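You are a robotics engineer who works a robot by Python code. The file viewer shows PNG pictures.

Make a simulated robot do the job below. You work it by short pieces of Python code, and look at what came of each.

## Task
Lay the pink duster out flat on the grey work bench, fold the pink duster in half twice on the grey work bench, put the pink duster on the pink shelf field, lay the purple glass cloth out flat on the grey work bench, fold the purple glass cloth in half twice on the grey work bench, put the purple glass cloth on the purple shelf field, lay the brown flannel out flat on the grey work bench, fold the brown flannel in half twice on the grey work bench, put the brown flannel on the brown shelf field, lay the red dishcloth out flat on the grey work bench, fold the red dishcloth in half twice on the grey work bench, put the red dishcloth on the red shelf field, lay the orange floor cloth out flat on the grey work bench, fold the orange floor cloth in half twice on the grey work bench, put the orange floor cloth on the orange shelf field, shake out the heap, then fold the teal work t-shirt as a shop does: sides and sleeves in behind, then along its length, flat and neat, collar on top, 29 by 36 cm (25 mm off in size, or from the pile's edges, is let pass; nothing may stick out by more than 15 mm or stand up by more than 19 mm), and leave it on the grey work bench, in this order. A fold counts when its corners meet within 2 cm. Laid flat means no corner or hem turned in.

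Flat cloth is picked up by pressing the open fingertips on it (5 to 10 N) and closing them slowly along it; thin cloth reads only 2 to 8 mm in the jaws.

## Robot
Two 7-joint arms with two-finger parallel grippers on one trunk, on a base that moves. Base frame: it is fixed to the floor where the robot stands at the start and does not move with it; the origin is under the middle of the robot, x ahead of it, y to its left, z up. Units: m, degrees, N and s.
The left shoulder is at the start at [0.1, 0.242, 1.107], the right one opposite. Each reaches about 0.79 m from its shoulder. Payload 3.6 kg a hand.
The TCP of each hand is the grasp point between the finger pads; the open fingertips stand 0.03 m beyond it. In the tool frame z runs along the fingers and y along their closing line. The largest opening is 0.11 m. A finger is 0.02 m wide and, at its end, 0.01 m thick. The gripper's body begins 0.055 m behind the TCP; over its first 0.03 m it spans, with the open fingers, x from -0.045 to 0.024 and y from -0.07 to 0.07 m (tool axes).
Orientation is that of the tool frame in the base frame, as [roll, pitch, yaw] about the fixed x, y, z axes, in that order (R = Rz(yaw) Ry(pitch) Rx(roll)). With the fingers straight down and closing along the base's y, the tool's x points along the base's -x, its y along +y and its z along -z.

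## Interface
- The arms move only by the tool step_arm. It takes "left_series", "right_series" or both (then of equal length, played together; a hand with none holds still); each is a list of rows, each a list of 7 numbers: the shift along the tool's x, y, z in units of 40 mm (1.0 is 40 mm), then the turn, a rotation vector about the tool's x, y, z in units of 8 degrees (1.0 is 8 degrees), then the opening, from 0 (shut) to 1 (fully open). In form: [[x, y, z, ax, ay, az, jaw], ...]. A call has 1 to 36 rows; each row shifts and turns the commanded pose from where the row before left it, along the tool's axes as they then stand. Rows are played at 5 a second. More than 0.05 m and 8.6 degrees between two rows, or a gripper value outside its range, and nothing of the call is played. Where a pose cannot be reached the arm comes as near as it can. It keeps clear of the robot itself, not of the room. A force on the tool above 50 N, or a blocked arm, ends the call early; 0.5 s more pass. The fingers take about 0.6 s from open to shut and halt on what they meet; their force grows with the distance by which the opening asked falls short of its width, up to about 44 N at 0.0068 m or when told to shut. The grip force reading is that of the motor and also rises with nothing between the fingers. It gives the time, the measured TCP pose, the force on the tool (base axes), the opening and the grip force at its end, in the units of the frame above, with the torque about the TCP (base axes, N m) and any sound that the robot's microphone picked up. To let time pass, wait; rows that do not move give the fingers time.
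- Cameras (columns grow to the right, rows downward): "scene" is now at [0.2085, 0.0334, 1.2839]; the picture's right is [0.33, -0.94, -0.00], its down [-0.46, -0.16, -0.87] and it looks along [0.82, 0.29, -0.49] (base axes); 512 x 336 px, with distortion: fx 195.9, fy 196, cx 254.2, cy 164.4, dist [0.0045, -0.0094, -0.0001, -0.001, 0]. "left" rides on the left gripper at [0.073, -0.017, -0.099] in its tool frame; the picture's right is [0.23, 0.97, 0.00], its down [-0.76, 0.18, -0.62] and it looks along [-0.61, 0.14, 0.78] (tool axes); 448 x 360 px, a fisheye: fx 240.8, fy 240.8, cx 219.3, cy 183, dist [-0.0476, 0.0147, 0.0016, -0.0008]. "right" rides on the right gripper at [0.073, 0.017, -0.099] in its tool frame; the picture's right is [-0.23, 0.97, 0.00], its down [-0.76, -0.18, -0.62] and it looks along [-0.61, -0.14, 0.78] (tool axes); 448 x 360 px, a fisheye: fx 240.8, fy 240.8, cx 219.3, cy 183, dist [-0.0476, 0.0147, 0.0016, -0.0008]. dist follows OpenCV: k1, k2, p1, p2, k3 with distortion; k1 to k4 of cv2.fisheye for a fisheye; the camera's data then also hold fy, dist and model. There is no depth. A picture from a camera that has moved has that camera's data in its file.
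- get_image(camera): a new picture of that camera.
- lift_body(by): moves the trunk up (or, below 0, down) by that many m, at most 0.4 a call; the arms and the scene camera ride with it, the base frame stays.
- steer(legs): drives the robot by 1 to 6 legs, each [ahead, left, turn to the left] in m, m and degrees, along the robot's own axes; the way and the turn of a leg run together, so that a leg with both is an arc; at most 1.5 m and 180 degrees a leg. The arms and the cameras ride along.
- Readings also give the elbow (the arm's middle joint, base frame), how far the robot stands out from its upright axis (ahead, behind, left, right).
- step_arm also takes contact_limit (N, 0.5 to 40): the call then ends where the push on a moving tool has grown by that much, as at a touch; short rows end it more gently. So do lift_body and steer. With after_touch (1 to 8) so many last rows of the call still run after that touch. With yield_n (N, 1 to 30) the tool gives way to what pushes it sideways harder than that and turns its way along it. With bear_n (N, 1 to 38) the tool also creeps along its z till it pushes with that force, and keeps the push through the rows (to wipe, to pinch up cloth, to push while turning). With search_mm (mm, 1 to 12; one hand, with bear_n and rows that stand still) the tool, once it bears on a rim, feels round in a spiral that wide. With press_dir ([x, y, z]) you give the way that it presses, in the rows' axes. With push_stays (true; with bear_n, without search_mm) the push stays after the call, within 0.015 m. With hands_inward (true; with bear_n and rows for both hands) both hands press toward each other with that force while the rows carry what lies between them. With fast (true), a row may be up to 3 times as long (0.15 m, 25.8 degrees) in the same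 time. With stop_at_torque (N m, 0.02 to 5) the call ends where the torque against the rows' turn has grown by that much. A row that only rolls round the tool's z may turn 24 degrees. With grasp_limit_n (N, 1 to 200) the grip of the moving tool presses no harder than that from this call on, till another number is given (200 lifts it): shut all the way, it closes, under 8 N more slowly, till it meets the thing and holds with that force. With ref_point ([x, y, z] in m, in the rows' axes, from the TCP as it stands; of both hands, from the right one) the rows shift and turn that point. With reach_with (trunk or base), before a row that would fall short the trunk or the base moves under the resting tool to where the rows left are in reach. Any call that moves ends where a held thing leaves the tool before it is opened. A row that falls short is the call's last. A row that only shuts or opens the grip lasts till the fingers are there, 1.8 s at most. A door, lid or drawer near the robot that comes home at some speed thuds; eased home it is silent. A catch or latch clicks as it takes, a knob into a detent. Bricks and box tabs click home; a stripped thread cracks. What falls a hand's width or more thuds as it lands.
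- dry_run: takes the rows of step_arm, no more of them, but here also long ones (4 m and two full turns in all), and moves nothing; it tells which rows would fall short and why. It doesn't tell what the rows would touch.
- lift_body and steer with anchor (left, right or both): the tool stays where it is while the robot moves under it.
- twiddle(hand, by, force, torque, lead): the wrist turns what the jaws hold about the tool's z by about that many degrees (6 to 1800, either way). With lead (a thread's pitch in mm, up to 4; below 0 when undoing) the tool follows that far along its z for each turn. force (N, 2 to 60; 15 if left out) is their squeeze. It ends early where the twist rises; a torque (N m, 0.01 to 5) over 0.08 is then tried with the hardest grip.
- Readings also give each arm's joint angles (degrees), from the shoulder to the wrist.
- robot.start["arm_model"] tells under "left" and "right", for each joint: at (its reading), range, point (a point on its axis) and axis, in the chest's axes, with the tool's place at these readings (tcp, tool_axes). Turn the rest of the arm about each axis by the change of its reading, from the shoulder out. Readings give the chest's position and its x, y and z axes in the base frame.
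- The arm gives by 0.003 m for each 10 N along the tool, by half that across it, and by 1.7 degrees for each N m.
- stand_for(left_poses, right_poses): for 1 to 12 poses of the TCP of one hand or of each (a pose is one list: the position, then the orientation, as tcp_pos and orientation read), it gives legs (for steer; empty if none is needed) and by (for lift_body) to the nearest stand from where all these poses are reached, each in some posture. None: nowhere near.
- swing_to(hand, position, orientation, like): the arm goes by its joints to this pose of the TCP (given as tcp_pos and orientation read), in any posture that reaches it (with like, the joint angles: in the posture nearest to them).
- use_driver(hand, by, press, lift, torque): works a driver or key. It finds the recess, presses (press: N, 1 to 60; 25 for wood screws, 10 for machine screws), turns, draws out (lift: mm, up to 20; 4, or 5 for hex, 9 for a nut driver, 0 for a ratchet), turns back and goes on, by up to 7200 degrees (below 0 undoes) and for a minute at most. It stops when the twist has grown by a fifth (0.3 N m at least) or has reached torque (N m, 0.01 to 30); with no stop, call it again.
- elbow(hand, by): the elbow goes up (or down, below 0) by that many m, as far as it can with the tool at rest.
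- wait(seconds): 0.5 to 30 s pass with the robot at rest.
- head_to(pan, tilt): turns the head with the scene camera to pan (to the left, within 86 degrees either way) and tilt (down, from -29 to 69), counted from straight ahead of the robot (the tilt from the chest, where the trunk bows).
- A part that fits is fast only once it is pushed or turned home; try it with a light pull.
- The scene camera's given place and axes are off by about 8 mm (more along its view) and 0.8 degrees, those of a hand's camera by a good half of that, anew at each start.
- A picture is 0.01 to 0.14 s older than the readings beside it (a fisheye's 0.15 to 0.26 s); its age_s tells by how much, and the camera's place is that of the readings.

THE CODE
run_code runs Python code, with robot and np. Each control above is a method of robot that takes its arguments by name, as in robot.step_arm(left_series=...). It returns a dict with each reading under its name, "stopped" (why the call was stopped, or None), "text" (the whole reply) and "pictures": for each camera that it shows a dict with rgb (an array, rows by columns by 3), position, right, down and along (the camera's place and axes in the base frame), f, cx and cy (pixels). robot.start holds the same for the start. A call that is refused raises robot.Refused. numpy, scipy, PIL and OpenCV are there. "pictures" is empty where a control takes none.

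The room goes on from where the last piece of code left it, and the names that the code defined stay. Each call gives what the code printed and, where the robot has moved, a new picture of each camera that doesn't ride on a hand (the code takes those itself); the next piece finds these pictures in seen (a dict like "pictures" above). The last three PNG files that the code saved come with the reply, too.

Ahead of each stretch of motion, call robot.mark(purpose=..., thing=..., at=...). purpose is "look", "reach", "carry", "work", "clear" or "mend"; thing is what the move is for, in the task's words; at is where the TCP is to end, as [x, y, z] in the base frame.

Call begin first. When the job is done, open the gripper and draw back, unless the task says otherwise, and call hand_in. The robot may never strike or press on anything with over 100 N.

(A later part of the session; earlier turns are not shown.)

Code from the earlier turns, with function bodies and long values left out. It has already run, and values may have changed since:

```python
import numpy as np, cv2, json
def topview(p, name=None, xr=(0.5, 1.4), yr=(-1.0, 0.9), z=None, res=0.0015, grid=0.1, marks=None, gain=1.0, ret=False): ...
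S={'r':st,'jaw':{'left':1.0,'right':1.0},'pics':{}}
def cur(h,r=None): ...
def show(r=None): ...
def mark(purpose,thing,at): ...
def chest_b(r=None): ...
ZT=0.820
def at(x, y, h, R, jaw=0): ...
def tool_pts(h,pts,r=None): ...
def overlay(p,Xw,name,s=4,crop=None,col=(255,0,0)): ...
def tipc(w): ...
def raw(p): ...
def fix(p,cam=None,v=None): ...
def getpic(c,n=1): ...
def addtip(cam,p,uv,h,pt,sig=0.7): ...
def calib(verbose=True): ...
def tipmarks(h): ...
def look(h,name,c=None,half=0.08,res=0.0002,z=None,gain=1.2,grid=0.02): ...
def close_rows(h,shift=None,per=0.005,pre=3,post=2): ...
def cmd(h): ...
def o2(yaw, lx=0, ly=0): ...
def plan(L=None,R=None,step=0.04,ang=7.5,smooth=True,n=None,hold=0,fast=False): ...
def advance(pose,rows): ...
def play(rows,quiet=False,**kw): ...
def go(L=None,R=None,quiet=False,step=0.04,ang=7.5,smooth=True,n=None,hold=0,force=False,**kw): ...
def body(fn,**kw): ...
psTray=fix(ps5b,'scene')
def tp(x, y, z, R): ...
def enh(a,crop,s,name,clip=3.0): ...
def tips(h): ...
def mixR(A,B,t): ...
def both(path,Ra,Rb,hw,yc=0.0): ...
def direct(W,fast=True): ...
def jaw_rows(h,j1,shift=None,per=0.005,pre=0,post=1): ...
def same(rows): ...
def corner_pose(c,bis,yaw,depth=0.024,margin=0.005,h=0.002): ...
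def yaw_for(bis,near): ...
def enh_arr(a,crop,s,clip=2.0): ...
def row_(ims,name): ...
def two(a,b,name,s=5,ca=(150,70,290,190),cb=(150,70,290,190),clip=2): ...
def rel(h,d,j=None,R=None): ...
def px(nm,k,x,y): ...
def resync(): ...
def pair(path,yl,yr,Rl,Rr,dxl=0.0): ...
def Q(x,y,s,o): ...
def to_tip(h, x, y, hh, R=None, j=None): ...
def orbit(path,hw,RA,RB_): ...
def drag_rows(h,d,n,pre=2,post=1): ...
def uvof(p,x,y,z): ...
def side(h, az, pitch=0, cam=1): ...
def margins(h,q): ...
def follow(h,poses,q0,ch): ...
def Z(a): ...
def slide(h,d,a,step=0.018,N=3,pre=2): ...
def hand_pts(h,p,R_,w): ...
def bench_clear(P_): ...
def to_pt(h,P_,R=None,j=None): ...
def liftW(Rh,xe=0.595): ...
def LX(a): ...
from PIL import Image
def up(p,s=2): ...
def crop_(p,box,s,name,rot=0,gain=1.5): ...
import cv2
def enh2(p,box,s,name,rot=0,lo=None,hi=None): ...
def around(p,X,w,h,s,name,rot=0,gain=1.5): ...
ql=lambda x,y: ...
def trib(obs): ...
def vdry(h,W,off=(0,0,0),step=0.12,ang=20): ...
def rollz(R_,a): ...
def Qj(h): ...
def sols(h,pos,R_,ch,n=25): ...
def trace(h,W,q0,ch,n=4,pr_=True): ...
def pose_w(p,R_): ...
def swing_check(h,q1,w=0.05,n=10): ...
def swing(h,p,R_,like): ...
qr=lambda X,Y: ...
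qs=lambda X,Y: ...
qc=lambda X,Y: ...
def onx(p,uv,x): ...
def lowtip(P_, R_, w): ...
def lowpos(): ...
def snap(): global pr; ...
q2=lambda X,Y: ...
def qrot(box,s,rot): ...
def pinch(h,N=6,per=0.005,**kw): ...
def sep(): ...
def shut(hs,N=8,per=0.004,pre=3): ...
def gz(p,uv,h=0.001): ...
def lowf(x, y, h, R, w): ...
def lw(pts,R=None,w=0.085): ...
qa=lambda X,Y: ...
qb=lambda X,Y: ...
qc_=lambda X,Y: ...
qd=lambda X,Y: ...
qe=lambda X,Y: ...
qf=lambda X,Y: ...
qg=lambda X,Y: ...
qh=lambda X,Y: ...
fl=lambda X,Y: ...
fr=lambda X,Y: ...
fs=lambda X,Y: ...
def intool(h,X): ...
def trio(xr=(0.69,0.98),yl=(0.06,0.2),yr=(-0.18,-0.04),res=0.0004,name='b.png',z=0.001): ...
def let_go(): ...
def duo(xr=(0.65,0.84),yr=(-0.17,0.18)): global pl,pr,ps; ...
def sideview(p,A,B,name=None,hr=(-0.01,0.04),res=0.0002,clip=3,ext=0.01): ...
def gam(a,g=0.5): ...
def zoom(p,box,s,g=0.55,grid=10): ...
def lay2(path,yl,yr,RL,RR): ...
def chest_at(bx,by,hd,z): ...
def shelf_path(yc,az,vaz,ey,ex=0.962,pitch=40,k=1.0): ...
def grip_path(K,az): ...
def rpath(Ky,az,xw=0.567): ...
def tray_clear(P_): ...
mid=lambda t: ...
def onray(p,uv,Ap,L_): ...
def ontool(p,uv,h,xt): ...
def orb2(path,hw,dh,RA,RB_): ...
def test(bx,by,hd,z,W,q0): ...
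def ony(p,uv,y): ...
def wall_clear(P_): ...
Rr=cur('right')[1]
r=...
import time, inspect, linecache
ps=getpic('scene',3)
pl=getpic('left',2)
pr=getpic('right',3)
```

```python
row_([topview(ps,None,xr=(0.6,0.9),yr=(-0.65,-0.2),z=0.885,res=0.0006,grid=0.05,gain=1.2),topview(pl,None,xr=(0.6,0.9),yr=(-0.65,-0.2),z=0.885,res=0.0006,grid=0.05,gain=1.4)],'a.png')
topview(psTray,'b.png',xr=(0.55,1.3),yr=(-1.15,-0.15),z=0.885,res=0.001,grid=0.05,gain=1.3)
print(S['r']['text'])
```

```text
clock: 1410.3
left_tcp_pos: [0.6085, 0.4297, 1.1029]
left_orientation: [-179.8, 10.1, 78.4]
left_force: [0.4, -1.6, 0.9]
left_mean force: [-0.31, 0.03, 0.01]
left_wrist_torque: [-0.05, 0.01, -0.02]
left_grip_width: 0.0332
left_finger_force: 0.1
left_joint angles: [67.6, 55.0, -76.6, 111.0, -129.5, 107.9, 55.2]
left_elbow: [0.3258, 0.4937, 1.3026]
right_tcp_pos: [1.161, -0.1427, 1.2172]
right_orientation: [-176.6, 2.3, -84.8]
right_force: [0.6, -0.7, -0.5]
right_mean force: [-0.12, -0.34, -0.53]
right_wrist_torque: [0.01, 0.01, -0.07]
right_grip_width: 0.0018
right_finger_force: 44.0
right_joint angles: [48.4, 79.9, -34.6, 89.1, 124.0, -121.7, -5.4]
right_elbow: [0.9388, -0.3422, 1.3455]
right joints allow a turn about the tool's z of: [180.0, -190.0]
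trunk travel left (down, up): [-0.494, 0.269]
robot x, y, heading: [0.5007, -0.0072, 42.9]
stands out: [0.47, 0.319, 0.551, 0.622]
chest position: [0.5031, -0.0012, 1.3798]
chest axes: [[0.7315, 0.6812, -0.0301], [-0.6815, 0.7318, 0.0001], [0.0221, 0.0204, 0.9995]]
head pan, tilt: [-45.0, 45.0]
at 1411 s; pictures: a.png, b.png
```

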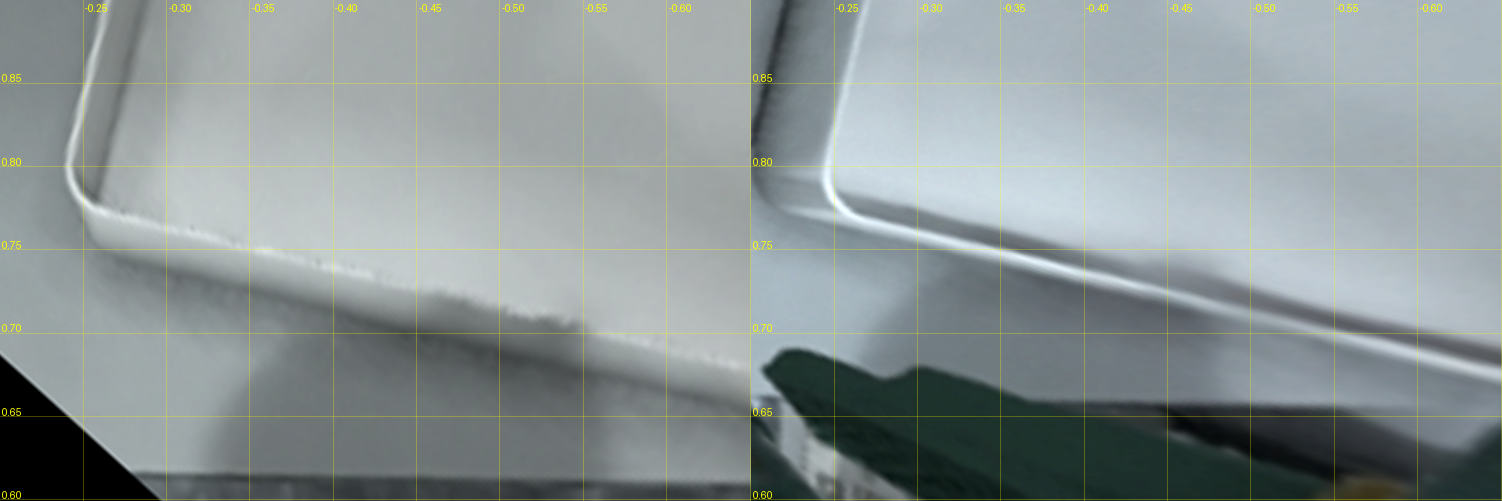

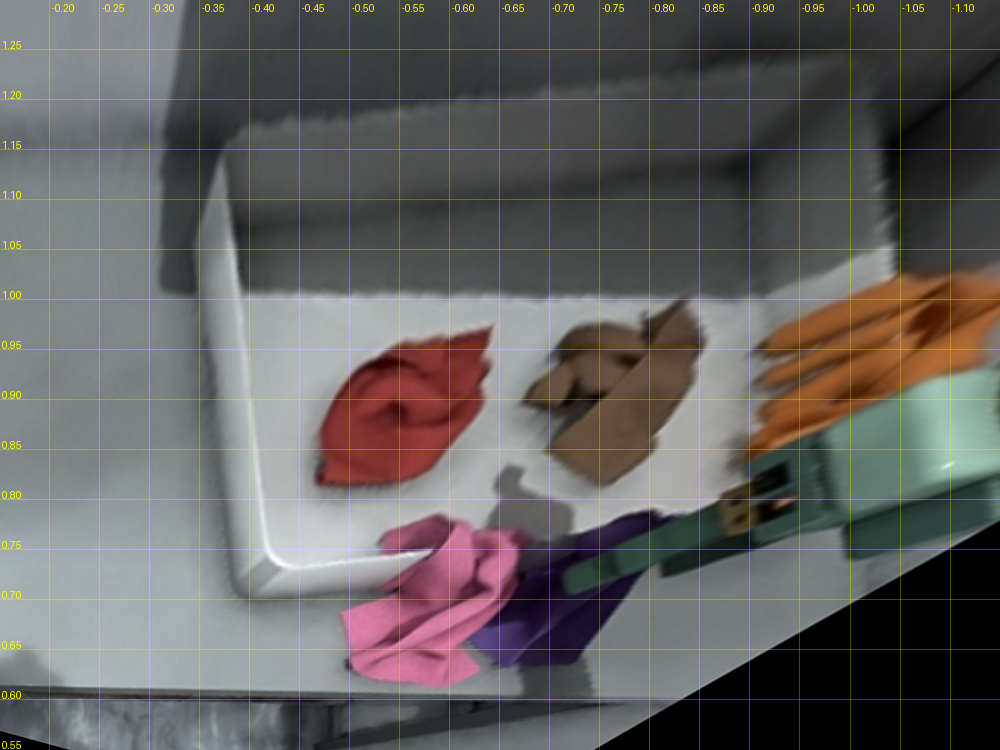

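```python
def wallpose(c,a,s,lean,z=0.863):
    # c: front-left corner, a: tray heading, s along the front wall
    p=np.array(c)+s*np.array([np.sin(np.radians(a)),-np.cos(np.radians(a))])
    R_=Z(a)@o2(270,0,-lean)
    return tp(p[0],p[1],z,R_),R_
q0=S['r']['left_joint angles']
for cz in (1.38,1.3,1.22):
  for s in (0.15,0.22):
    for lean in (15,30):
        A=wallpose((0.779,-0.235),-13.7,s,lean); B=wallpose((0.727,-0.418),6,s,lean)
        ch=chest_at(0.377,-0.33,2.5,cz)
        o=trace('left',[cmd('left'),(A[0]+np.array([0,0,0.06]),A[1]),A,B],q0,ch,pr_=False)
        print(cz,s,lean,[round(x[1],3) for x in o],np.round(o[2][0]).astype(int),np.round(o[3][0]).astype(int))
A=wallpose((0.779,-0.235),-13.7,0.22,25); print(np.sort(hand_pts('left',A[0],A[1],0.0)[:,2])[:14].round(3))
```

```text
1.38 0.15 15 [np.float64(0.0), np.float64(0.0), np.float64(0.0), np.float64(0.044)] [  39    4  -76   72 -155   83  113] [  48  -21  -99   45 -138   60  154]
1.38 0.15 30 [np.float64(0.0), np.float64(0.0), np.float64(0.0), np.float64(0.006)] [  34    9  -69   72 -140   73  102] [  43  -21  -90   41 -134   47  144]
1.38 0.22 15 [np.float64(0.0), np.float64(0.0), np.float64(0.0), np.float64(0.102)] [  38   -7  -77   62 -158   82  116] [  40  -21  -86   44 -153   61  151]
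1.38 0.22 30 [np.float64(0.0), np.float64(0.0), np.float64(0.0), np.float64(0.07)] [  33   -1  -70   65 -144   71  106] [  38  -21  -84   41 -144   45  148]
1.3 0.15 15 [np.float64(0.0), np.float64(0.0), np.float64(0.0), np.float64(0.023)] [  46    8  -77   87 -154   94  118] [  57  -21  -95   55 -139   72  155]
1.3 0.15 30 [np.float64(0.0), np.float64(0.0), np.float64(0.0), np.float64(0.0)] [  39   14  -69   88 -141   83  110] [  37  -18  -69   60 -161   73  138]
1.3 0.22 15 [np.float64(0.0), np.float64(0.0), np.float64(0.0), np.float64(0.085)] [  46   -3  -79   78 -156   94  121] [  58  -21 -101   55 -133   61  164]
1.3 0.22 30 [np.float64(0.0), np.float64(0.0), np.float64(0.0), np.float64(0.046)] [  39    3  -71   81 -146   82  115] [  52  -21  -93   51 -135   51  159]
1.22 0.15 15 [np.float64(0.0), np.float64(0.0), np.float64(0.0), np.float64(0.011)] [  54    9  -76   96 -150  104  121] [  64  -21  -90   63 -139   84  154]
1.22 0.15 30 [np.float64(0.0), np.float64(0.0), np.float64(0.0), np.float64(0.0)] [  46   16  -67   98 -141   92  116] [  45  -16  -70   73 -161   86  143]
1.22 0.22 15 [np.float64(0.0), np.float64(0.0), np.float64(0.0), np.float64(0.077)] [  55   -2  -78   88 -153  104  124] [  58  -21  -84   60 -147   80  156]
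1.22 0.22 30 [np.float64(0.0), np.float64(0.0), np.float64(0.0), np.float64(0.037)] [  46    5  -70   92 -146   92  121] [  65  -21  -96   60 -127   57  165]
[0.859 0.859 0.859 0.859 0.867 0.867 0.867 0.867 0.925 0.925 0.93  0.93
 0.94  0.94 ]
at 1411 s; pictures: none, as the robot has not moved
```

```python
for s,lean in ((0.10,25),(0.12,30),(0.14,32)):
    A=wallpose((0.779,-0.235),-13.7,s,lean); B=wallpose((0.727,-0.418),6,s,lean)
    W=[(A[0]+np.array([0,0.035,0.07]),A[1],0.35),(A[0],A[1],0.33),(B[0],B[1],0)]
    print(s,lean,vdry('left',W,step=0.06,ang=10)[:400])
    print(np.sort(hand_pts('left',A[0],A[1],0.0)[:,2])[8:10].round(3))
```

```text
0.1 25 every row is in reach
[0.925 0.925]
0.12 30 every row is in reach
[0.914 0.914]
0.14 32 left hand would fall short: row 10 (row 10: the arm would meet the robot's body; short by 0.011 m and 1.0 degrees; the last pose is in reach with the trunk moved by -0.1 m; with reach_with the robot looks for a place from which the rows are in reach)
[0.909 0.909]
at 1411 s; pictures: scene
```

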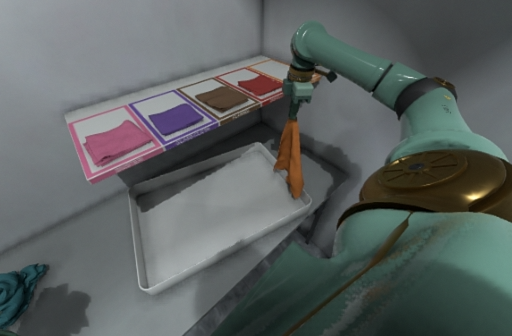

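```python
A=wallpose((0.779,-0.235),-13.7,0.12,30)
mark('mend','tray',A[0])
go(L=[(np.array([0.745,-0.2,1.03]),mixR(cmd('left')[1],A[1],0.65),0.36),(A[0]-0.045*A[1][:,2],A[1],0.36)],step=0.035)
pl=getpic('left',3)
topview(pl,'a.png',xr=(0.65,0.87),yr=(-0.5,-0.2),z=0.885,res=0.0004,grid=0.02,gain=1.2,marks=np.r_[tipmarks('left'),[A[0]+0.03*A[1][:,2]]])
zoom(pl,(0,0,448,360),2,0.7,0).save('b.png')
```

```text
t 1413.7 stopped: None
  left [ 0.7586 -0.3149  0.9266] [-103.8   29.8   -0. ] F [-0.   0.6  0.7] w 0.0401 g 0.1 q [40, 16, -67, 78, -135, 78, 98]
  right [ 0.7915 -0.861   1.2167] [54.8  2.3 -3.4] F [ 0.   0.4 -0.6] w 0.0018 g 43.9 q [48, 80, -35, 89, 124, -122, -5]
  base [ 0.377 -0.33 ] 2.5 chest [ 0.382 -0.327  1.38 ] bow 1.7 trunk [-0.494, 0.269]
at 1414 s; pictures: scene, a.png, b.png
```

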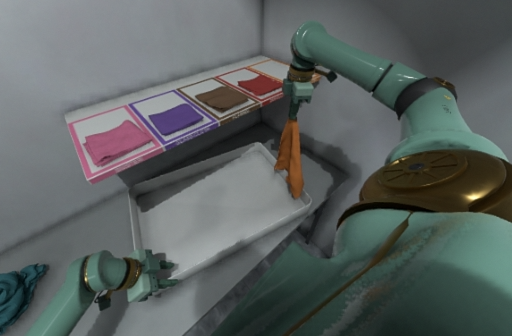

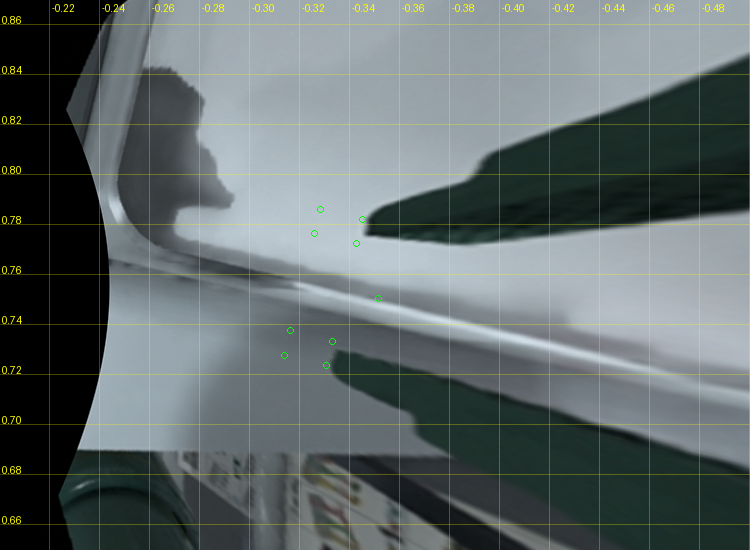

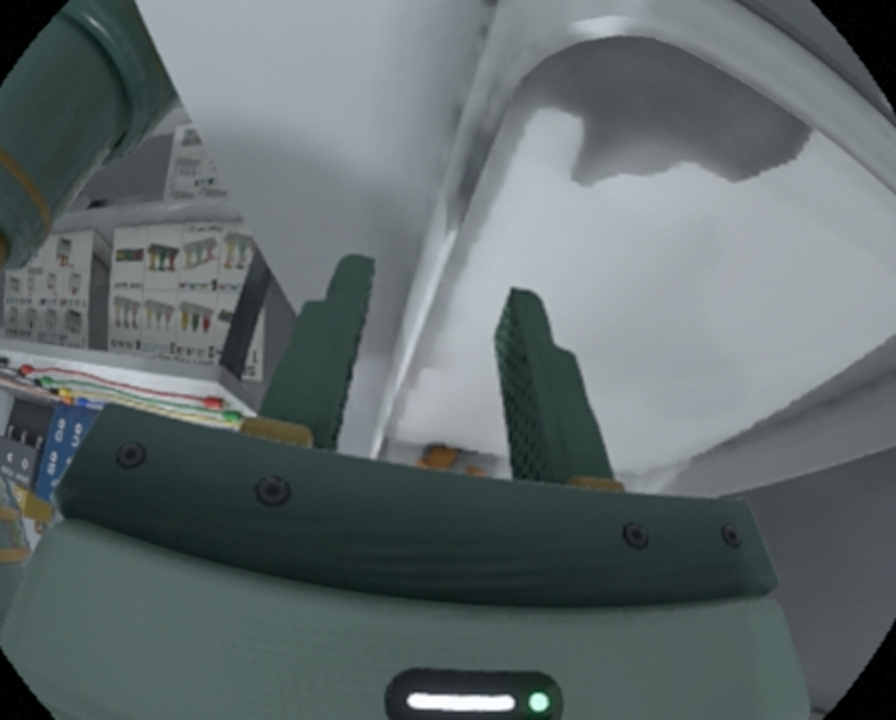

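```python
go(L=[(A[0]+np.array([-0.003,0.0007,0]),A[1],0.33)],step=0.02,quiet=True)
r=play({'left':[[0,0,0,0,0,0,j] for j in(0.2,0.1,0,0,0)]})
Rr=cur('right')[1]
mark('mend','orange floor cloth',(0.76,-0.84,1.31))
r=go(R=[to_pt('right',(0.775,-0.85,1.22),Rr,0),to_pt('right',(0.755,-0.835,1.275),Rr,0)],step=0.005,contact_limit=8)
ps=getpic('scene',3); pr=getpic('right',3)
row_([zoom(ps,(250,110,335,220),7,0.6,10),zoom(pr,(170,0,310,130),6,0.6,10)],'a.png')
```

```text
t 1416.6 stopped: None
  left [ 0.7508 -0.3361  0.8889] [-103.7   30.2    0.3] F [-0.7  0.4  1.3] w 0.0037 g 43.8 q [37, 11, -67, 70, -136, 73, 97]
  right [ 0.7913 -0.8607  1.2168] [54.8  2.3 -3.4] F [ 0.9  0.1 -0.5] w 0.0018 g 43.9 q [48, 80, -35, 89, 124, -122, -5]
  base [ 0.377 -0.33 ] 2.5 chest [ 0.382 -0.327  1.38 ] bow 1.7 trunk [-0.494, 0.269]
t 1421.2 stopped: None
  left [ 0.7509 -0.3364  0.8888] [-103.7   30.1    0.2] F [0.  0.4 2. ] w 0.0037 g 44.1 q [38, 11, -67, 70, -136, 73, 97]
  right [ 0.7542 -0.8354  1.3028] [54.8  2.3 -3.4] F [-0.1  0.1 -3.7] w 0.0018 g 43.9 q [60, 85, -35, 98, 145, -142, 15]
  base [ 0.377 -0.33 ] 2.5 chest [ 0.383 -0.327  1.38 ] bow 1.7 trunk [-0.494, 0.269]
at 1422 s; pictures: scene, a.png
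```

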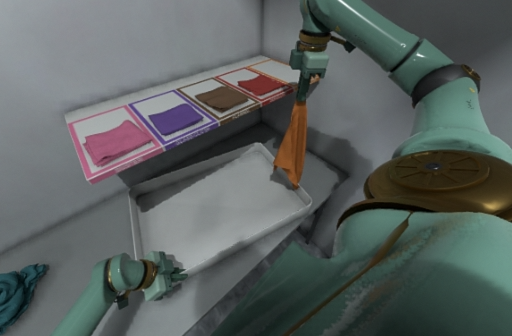

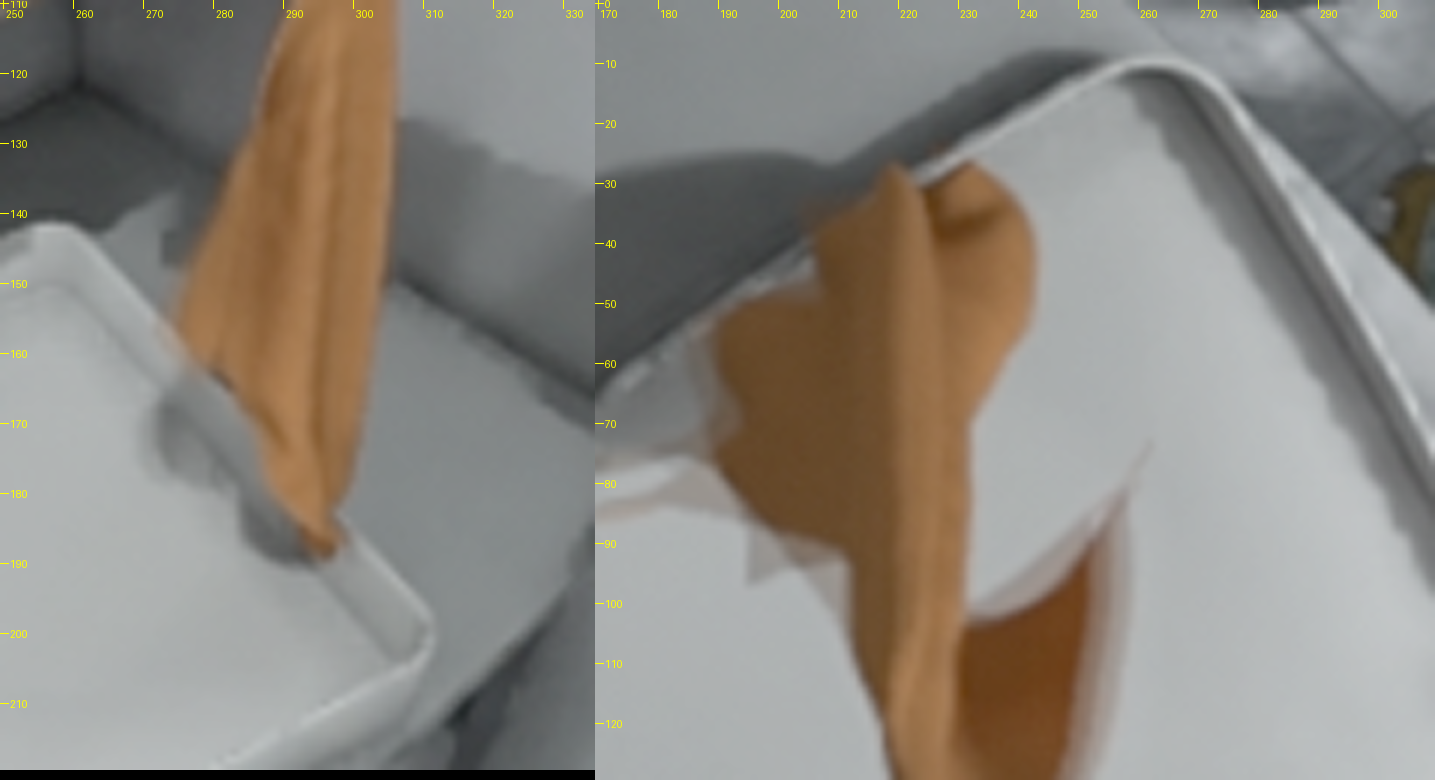

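```python
r=go(R=[to_pt('right',(0.752,-0.83,1.335),Rr,0)],step=0.005,contact_limit=7,hold=3)
print(r.get('right_mean force'))
ps=getpic('scene',2); pr=getpic('right',1)
row_([zoom(ps,(250,100,335,220),7,0.6,10),zoom(pr,(170,0,310,140),6,0.6,10)],'a.png')
```

```text
t 1430.1 stopped: None
  left [ 0.7506 -0.3362  0.8883] [-103.7   29.9   -0. ] F [-0.1  0.8  1.5] w 0.0037 g 44.2 q [38, 11, -67, 70, -136, 73, 97]
  right [ 0.751  -0.8285  1.3679] [54.8  2.2 -3.4] F [ 0.2  0.6 -1.2] w 0.0018 g 44.5 q [106, 82, -72, 94, 165, -161, 33]
  base [ 0.377 -0.33 ] 2.5 chest [ 0.382 -0.327  1.38 ] bow 1.7 trunk [-0.494, 0.269]
[-0.11, -0.07, -0.34]
at 1431 s; pictures: scene, a.png
```

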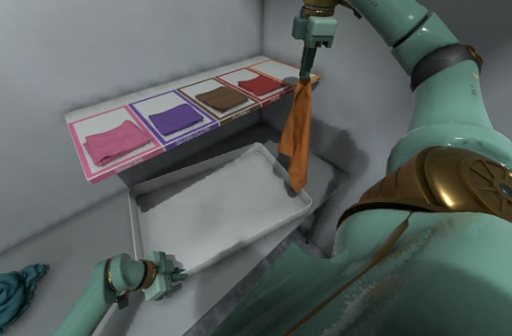

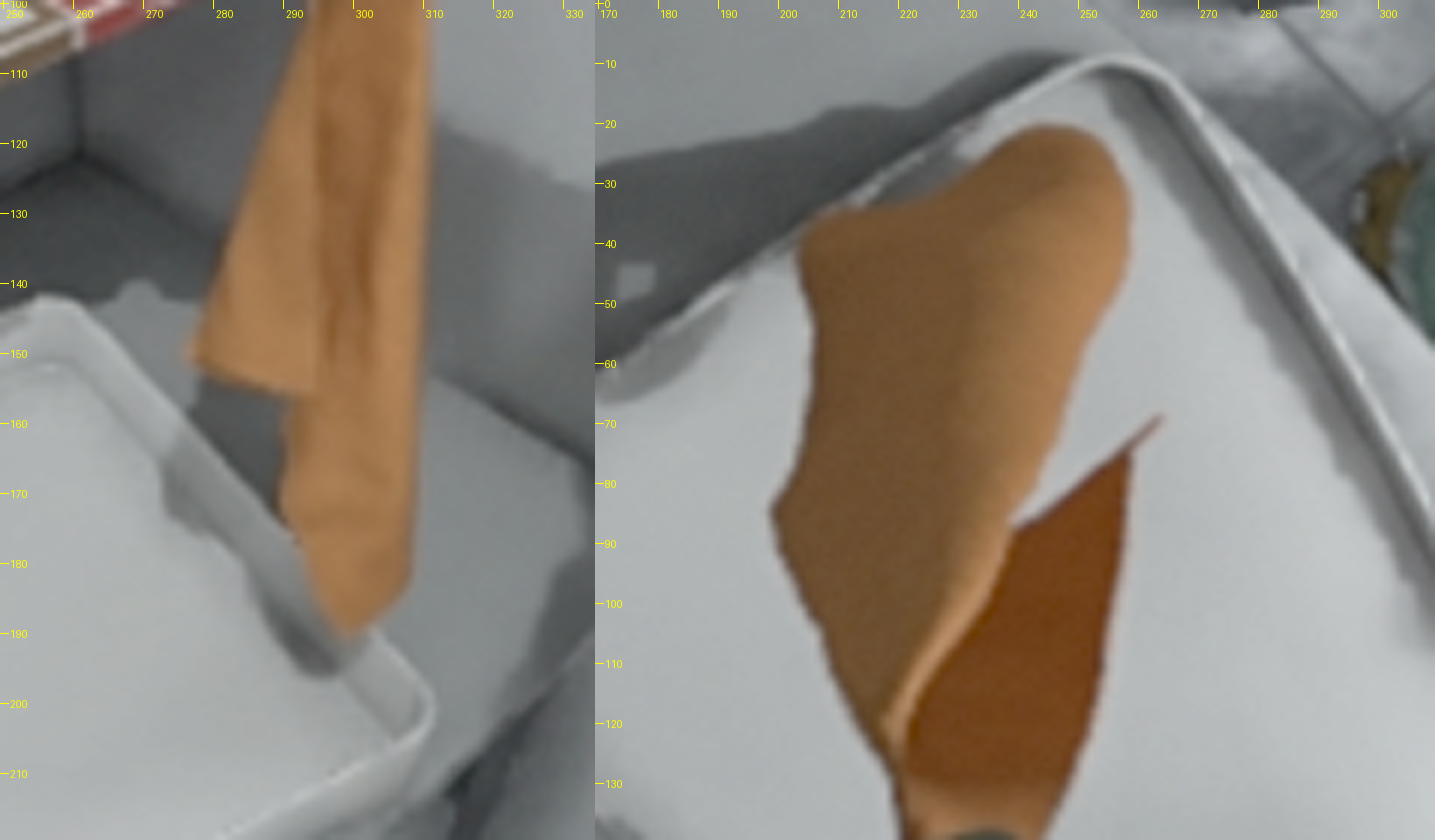

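```python
print(trib([(ps,(299,191)),(pr,(246,21))]))
pA,RA_=cmd('left')
W=[]
for t in (0.33,0.66,1.0):
    c=np.array([0.776,-0.2343])*(1-t)+np.array([0.727,-0.418])*t; a=-13.7*(1-t)+6*t
    p,R_=wallpose(c,a,0.12,30); p[2]=pA[2]; W.append((p,R_,0))
mark('mend','tray',W[-1][0])
r=go(L=W,step=0.012,ang=2,hold=3)
print(r.get('left_mean force'),r['left_wrist_torque'])
ps=getpic('scene',3)
topview(ps,'a.png',xr=(0.55,1.3),yr=(-1.15,-0.15),z=0.885,res=0.001,grid=0.05,gain=1.3)
```

```text
(array([ 0.6878, -0.8451,  0.9011]), array([1.8, 2.8]))
t 1436.0 stopped: None
  left [ 0.7378 -0.5228  0.8886] [-84.4  29.9   0.2] F [-0.3  0.4 -3.1] w 0.0037 g 44.0 q [46, -18, -91, 43, -130, 48, 141]
  right [ 0.751  -0.829   1.3678] [54.8  2.3 -3.4] F [-0.  -0.6  0.2] w 0.0018 g 43.4 q [106, 82, -73, 94, 165, -161, 32]
  base [ 0.377 -0.33 ] 2.5 chest [ 0.382 -0.327  1.38 ] bow 1.7 trunk [-0.494, 0.269]
[0.02, -0.32, -2.72] [-0.2, -0.03, -0.14]
at 1436 s; pictures: scene, a.png
```

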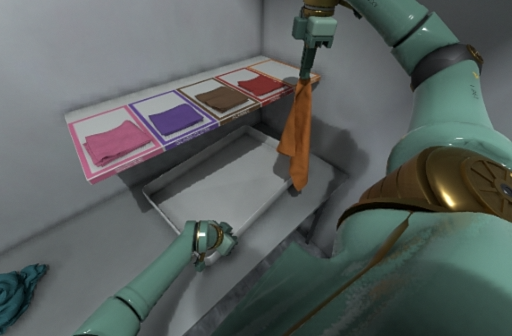

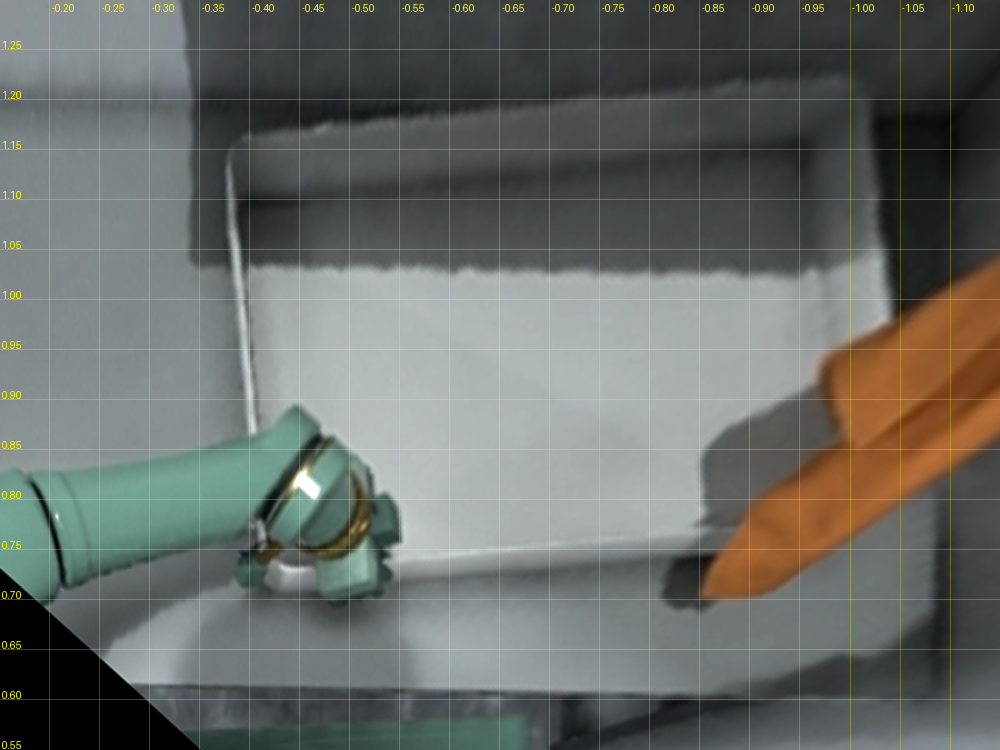

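```python
pA,RA_=cmd('left')
mark('clear','tray',(0.72,-0.1,1.08))
play({'left':[[0,0,0,0,0,0,j] for j in(0.15,0.3,0.36)]},quiet=True)
go(L=[(pA-0.055*RA_[:,2],RA_,0.36),(np.array([0.735,-0.36,1.0]),o2(272,5,-28),0.4),(np.array([0.72,-0.1,1.08]),o2(270,5,-25),0.41)],step=0.04)
ps=getpic('scene',3); pr=getpic('right',3); pl=getpic('left',2)
topview(ps,'a.png',xr=(0.55,1.3),yr=(-1.15,-0.15),z=0.885,res=0.001,grid=0.05,gain=1.3)
row_([zoom(ps,(260,60,335,205),6,0.6,10),zoom(pr,(170,0,310,150),6,0.6,10)],'b.png')
zoom(pl,(0,0,448,360),2,0.7,20).save('c.png')
```

```text
t 1439.9 stopped: None
  left [ 0.7191 -0.1005  1.0796] [-91.5  25.1   5.6] F [-0.6 -0.8 -0.2] w 0.0439 g 0.0 q [71, 66, -92, 122, -113, 63, 123]
  right [ 0.7507 -0.8284  1.368 ] [54.8  2.2 -3.4] F [ 0.3 -0.5 -0.8] w 0.0018 g 43.9 q [107, 82, -74, 94, 165, -161, 32]
  base [ 0.377 -0.33 ] 2.5 chest [ 0.383 -0.326  1.38 ] bow 1.7 trunk [-0.494, 0.269]
at 1440 s; pictures: scene, a.png, b.png, c.png
```

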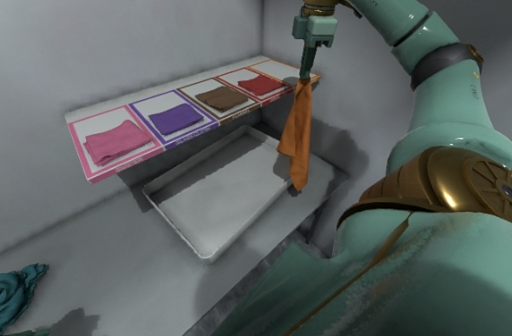

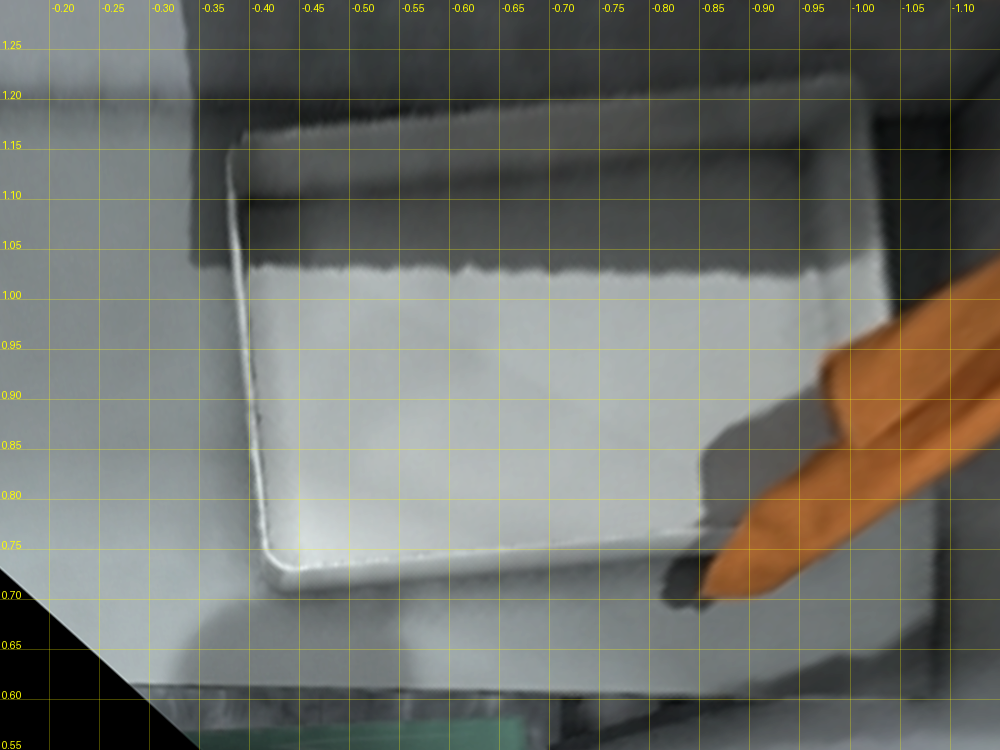

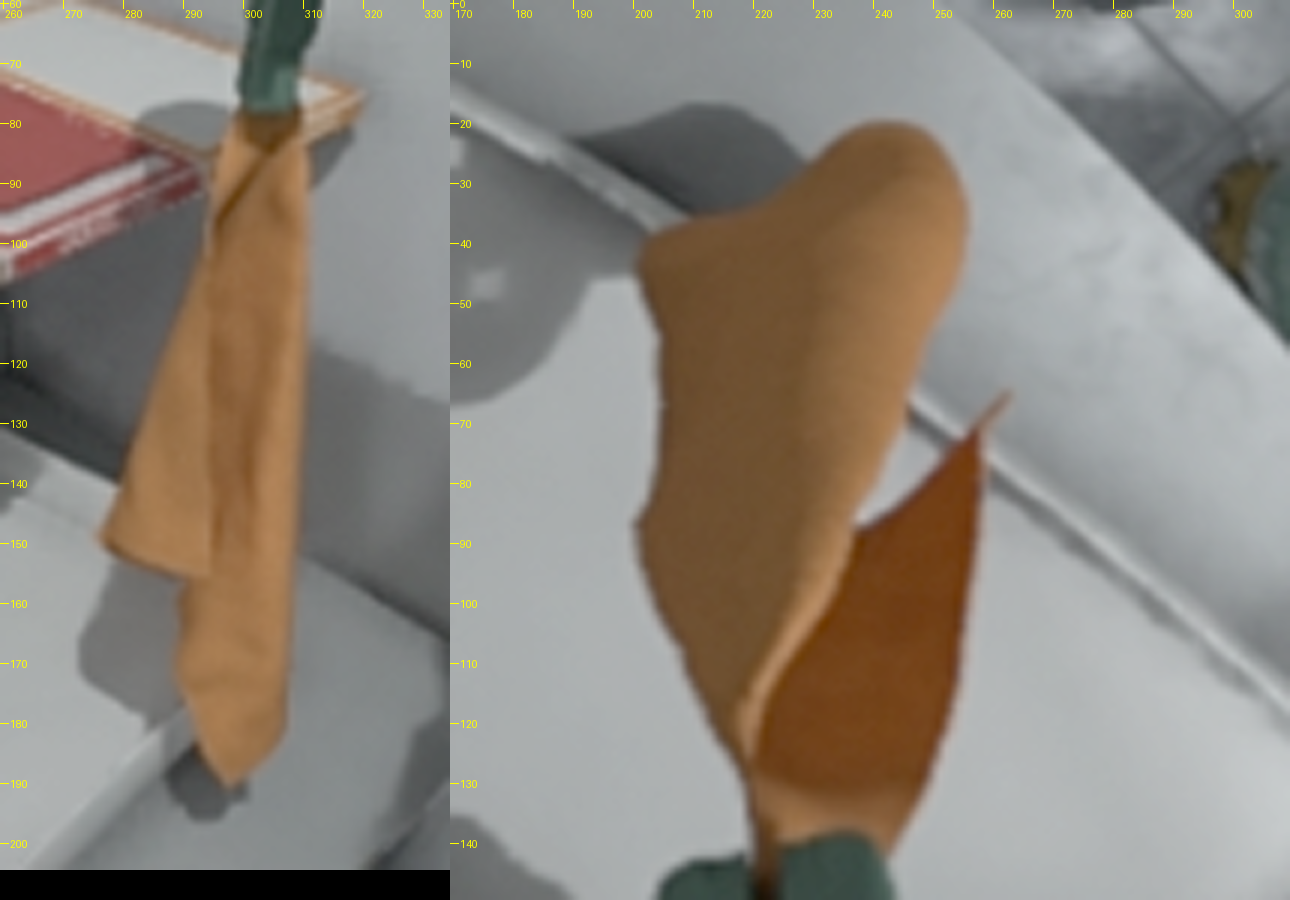

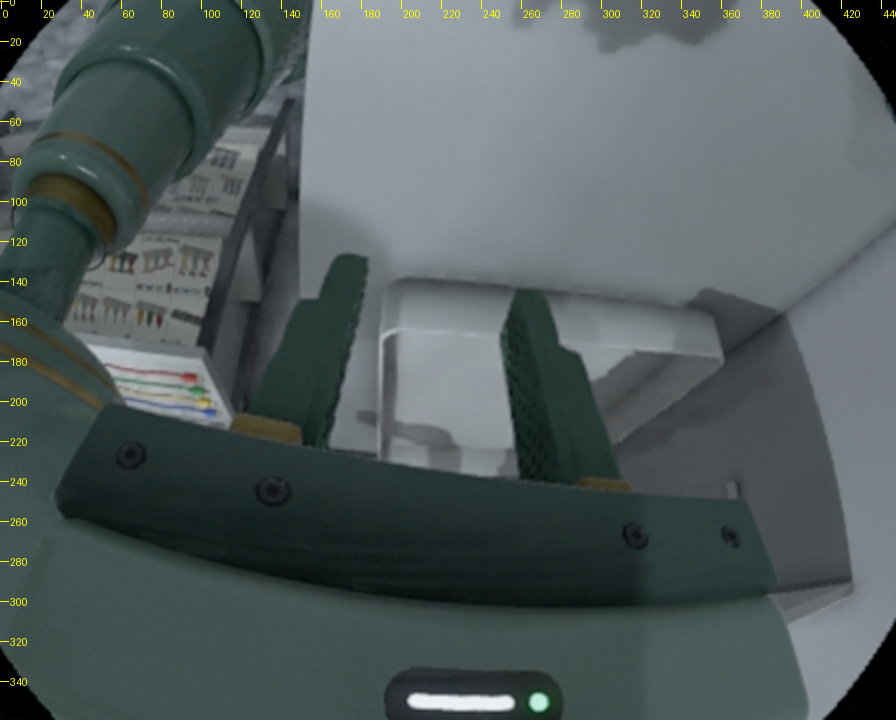

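```python
T_=tips('right'); print(T_)
def along_ray(p,uv,zs):
    return [np.round(gz(p,uv,z-ZT)[0],3) for z in zs]
print(along_ray(ps,(298,190),(0.88,0.9,0.92,0.94,0.96)))
for uv in ((201,43),(200,87),(262,66),(242,20)):
    print(uv,trib([(ps,(276,149)),(pr,uv)]),trib([(ps,(298,190)),(pr,uv)]),trib([(ps,(294,155)),(pr,uv)]))
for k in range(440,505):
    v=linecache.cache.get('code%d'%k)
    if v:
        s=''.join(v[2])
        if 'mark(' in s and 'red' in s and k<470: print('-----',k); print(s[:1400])
```

```text
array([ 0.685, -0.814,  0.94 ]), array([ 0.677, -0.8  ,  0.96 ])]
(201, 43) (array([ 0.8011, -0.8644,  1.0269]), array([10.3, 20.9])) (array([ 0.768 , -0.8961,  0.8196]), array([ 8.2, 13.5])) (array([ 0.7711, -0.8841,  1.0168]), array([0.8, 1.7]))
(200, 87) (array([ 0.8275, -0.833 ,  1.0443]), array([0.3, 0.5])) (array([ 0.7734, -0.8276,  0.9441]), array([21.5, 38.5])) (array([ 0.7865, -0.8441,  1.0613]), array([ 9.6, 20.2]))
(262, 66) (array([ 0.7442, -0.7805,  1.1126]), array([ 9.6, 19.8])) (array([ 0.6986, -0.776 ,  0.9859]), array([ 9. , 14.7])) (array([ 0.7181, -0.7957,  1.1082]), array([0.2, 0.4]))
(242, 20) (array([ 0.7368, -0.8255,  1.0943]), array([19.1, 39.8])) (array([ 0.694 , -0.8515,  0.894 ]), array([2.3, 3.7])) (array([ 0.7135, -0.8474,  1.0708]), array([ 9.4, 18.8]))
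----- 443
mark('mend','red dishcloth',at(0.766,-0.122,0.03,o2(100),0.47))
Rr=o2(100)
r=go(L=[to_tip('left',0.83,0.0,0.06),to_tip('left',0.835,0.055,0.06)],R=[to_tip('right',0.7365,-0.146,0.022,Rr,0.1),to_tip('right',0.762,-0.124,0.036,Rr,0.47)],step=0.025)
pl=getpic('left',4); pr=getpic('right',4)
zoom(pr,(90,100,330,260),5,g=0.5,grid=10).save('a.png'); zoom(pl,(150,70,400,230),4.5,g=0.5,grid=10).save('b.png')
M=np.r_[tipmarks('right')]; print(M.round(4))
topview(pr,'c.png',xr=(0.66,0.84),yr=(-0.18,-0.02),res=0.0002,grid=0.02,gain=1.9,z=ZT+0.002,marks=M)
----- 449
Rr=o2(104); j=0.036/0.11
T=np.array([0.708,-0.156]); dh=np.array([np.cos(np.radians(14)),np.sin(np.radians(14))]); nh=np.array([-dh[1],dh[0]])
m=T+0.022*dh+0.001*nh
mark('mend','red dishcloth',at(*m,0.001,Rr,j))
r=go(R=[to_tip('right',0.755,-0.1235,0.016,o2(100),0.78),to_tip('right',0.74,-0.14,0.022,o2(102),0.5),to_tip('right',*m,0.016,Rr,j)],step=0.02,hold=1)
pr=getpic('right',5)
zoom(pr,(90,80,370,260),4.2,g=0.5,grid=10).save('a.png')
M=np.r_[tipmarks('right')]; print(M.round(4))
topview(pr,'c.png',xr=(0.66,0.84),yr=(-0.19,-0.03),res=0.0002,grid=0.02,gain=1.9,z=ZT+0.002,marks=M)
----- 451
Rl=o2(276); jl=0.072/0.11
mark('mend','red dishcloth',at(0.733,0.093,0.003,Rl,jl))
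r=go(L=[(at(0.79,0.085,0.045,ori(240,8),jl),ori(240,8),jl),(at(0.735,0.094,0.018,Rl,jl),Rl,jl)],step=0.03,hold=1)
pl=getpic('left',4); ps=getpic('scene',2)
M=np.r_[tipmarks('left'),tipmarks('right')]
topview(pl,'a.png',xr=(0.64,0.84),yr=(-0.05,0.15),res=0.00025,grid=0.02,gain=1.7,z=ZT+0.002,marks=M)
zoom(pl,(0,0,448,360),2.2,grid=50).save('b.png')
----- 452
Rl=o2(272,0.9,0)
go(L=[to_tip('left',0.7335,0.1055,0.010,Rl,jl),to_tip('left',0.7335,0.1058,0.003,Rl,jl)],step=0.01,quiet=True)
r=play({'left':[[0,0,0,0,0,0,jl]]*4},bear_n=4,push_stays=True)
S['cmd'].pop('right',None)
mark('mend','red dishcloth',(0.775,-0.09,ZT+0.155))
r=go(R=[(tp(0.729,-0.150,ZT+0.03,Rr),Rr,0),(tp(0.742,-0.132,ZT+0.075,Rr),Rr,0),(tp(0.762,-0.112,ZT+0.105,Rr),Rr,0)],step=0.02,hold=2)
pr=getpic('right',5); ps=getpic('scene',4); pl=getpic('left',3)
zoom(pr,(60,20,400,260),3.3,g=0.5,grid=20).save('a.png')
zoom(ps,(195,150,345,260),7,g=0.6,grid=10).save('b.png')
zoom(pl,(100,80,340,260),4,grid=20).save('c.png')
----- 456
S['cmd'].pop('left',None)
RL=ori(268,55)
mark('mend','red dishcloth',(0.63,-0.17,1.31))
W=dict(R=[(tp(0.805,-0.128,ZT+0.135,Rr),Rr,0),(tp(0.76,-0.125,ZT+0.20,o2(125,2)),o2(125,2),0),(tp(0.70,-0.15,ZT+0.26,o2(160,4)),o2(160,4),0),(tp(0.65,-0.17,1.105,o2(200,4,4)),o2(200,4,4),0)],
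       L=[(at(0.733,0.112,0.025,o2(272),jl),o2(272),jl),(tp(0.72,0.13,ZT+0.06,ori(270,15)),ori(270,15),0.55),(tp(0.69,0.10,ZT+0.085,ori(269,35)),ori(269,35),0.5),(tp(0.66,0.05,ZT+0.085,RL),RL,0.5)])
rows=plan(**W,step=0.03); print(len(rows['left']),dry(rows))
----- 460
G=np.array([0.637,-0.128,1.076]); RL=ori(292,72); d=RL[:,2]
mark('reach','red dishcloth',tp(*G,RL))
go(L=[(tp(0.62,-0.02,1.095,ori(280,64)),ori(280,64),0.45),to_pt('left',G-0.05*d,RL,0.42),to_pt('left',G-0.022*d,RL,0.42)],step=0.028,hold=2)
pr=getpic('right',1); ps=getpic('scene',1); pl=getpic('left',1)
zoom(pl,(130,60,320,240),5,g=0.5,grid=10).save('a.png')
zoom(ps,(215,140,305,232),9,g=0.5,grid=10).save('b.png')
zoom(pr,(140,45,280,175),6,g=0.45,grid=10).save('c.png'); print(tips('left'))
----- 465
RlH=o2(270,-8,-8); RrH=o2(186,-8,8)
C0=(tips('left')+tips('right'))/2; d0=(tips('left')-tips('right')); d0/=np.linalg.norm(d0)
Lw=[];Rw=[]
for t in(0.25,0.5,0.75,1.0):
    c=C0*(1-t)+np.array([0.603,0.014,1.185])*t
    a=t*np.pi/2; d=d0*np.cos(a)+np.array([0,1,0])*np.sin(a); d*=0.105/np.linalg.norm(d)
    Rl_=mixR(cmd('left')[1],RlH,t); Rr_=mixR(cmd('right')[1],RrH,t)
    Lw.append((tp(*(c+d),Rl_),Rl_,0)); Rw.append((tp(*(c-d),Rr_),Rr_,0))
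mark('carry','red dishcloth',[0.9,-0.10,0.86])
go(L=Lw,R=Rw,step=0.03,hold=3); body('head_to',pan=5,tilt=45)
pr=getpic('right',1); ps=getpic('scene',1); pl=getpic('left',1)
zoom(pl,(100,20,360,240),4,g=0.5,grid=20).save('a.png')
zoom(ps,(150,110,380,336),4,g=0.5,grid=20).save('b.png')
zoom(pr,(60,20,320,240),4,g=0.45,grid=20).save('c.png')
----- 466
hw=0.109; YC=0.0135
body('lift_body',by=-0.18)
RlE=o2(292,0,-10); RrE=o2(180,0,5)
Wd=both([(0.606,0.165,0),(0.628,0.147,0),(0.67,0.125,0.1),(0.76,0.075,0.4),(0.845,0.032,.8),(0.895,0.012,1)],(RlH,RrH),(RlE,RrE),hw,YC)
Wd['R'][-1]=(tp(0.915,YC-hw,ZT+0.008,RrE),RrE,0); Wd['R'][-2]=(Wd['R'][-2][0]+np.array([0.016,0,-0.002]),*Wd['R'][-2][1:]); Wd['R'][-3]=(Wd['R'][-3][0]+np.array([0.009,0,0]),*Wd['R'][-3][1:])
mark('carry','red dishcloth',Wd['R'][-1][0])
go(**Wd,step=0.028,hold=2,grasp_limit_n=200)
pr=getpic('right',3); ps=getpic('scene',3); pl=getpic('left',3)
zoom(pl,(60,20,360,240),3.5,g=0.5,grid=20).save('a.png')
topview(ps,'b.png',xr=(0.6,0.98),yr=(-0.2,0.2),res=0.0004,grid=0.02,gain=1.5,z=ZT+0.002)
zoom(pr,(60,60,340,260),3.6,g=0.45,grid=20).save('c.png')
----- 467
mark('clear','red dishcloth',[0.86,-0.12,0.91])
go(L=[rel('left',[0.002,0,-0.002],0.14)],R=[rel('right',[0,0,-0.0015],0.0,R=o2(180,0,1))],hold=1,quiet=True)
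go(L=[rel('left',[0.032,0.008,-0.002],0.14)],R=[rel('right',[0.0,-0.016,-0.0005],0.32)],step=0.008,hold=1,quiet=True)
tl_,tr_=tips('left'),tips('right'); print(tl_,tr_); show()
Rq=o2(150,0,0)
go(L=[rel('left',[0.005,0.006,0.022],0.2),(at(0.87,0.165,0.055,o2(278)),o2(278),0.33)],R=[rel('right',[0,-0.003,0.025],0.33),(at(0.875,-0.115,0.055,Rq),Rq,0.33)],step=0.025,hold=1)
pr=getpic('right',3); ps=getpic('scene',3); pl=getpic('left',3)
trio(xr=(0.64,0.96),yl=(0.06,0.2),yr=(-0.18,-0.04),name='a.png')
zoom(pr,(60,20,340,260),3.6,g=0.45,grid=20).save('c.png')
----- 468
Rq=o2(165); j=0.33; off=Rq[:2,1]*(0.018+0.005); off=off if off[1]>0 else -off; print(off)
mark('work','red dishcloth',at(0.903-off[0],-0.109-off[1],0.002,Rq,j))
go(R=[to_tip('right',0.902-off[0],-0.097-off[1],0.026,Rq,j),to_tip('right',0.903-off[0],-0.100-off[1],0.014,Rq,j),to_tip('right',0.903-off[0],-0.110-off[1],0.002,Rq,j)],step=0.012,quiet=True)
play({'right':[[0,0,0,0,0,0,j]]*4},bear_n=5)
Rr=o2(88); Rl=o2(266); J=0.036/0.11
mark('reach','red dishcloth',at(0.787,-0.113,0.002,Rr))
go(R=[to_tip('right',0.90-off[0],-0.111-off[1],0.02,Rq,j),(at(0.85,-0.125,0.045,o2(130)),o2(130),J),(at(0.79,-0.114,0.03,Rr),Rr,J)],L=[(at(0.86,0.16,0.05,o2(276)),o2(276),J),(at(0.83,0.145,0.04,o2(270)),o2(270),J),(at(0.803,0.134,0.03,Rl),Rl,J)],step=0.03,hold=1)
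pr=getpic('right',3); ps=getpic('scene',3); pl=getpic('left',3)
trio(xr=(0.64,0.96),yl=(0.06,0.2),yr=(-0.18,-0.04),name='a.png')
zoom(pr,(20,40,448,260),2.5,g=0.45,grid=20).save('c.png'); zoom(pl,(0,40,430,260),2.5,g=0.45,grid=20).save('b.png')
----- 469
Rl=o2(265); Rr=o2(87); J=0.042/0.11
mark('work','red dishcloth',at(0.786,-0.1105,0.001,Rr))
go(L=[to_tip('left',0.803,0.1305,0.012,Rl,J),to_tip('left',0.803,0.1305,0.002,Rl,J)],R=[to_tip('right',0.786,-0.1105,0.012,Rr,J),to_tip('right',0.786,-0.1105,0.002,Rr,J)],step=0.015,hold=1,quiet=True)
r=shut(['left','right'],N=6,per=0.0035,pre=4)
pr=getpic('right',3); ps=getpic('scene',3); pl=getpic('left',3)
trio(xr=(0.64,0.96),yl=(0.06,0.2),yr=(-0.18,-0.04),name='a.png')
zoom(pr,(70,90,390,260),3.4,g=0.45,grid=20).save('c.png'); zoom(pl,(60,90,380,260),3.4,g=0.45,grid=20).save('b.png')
at 1440 s; pictures: none, as the robot has not moved
```

```python
mark('carry','orange floor cloth',(0.65,-0.17,1.36))
r=body('steer',legs=[[-0.072,0.302,-3.1]]); body('head_to',pan=-12,tilt=42); show()
Rr=o2(70,4,6)
W=[(tp(0.665,-0.38,1.338,o2(60,4,4)),o2(60,4,4),0),(tp(0.66,-0.2,1.33,Rr),Rr,0)]
print(vdry('right',W,step=0.04,ang=8))
trace('right',[cmd('right')]+W,S['r']['right_joint angles'],chest_b())
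```

```text
t 1444.3 stopped: None
  left [0.6519 0.1799 1.0768] [-94.5  25.    5.5] F [ 0.7  0.3 -0.6] w 0.0439 g 0.0 q [71, 66, -92, 122, -113, 63, 123]
  right [ 0.6449 -0.5494  1.3677] [51.8  2.1 -3.4] F [-0.2  0.1 -0.7] w 0.0018 g 44.0 q [107, 82, -74, 94, 165, -161, 32]
  base [ 0.293 -0.028] -0.7 chest [ 0.305 -0.03   1.38 ] bow 1.7 trunk [-0.493, 0.27]
every row is in reach
   [ 117   82  -85   94  162 -156   28] e 0.000 elbow [ 0.38 -0.58  1.41]
   [ 117   70  -86  110  160 -136   35] e 0.000 elbow [ 0.44 -0.56  1.44]
   [ 113   47  -83  116  152 -119   43] e 0.000 elbow [ 0.54 -0.48  1.47]
at 1444 s; pictures: scene
```

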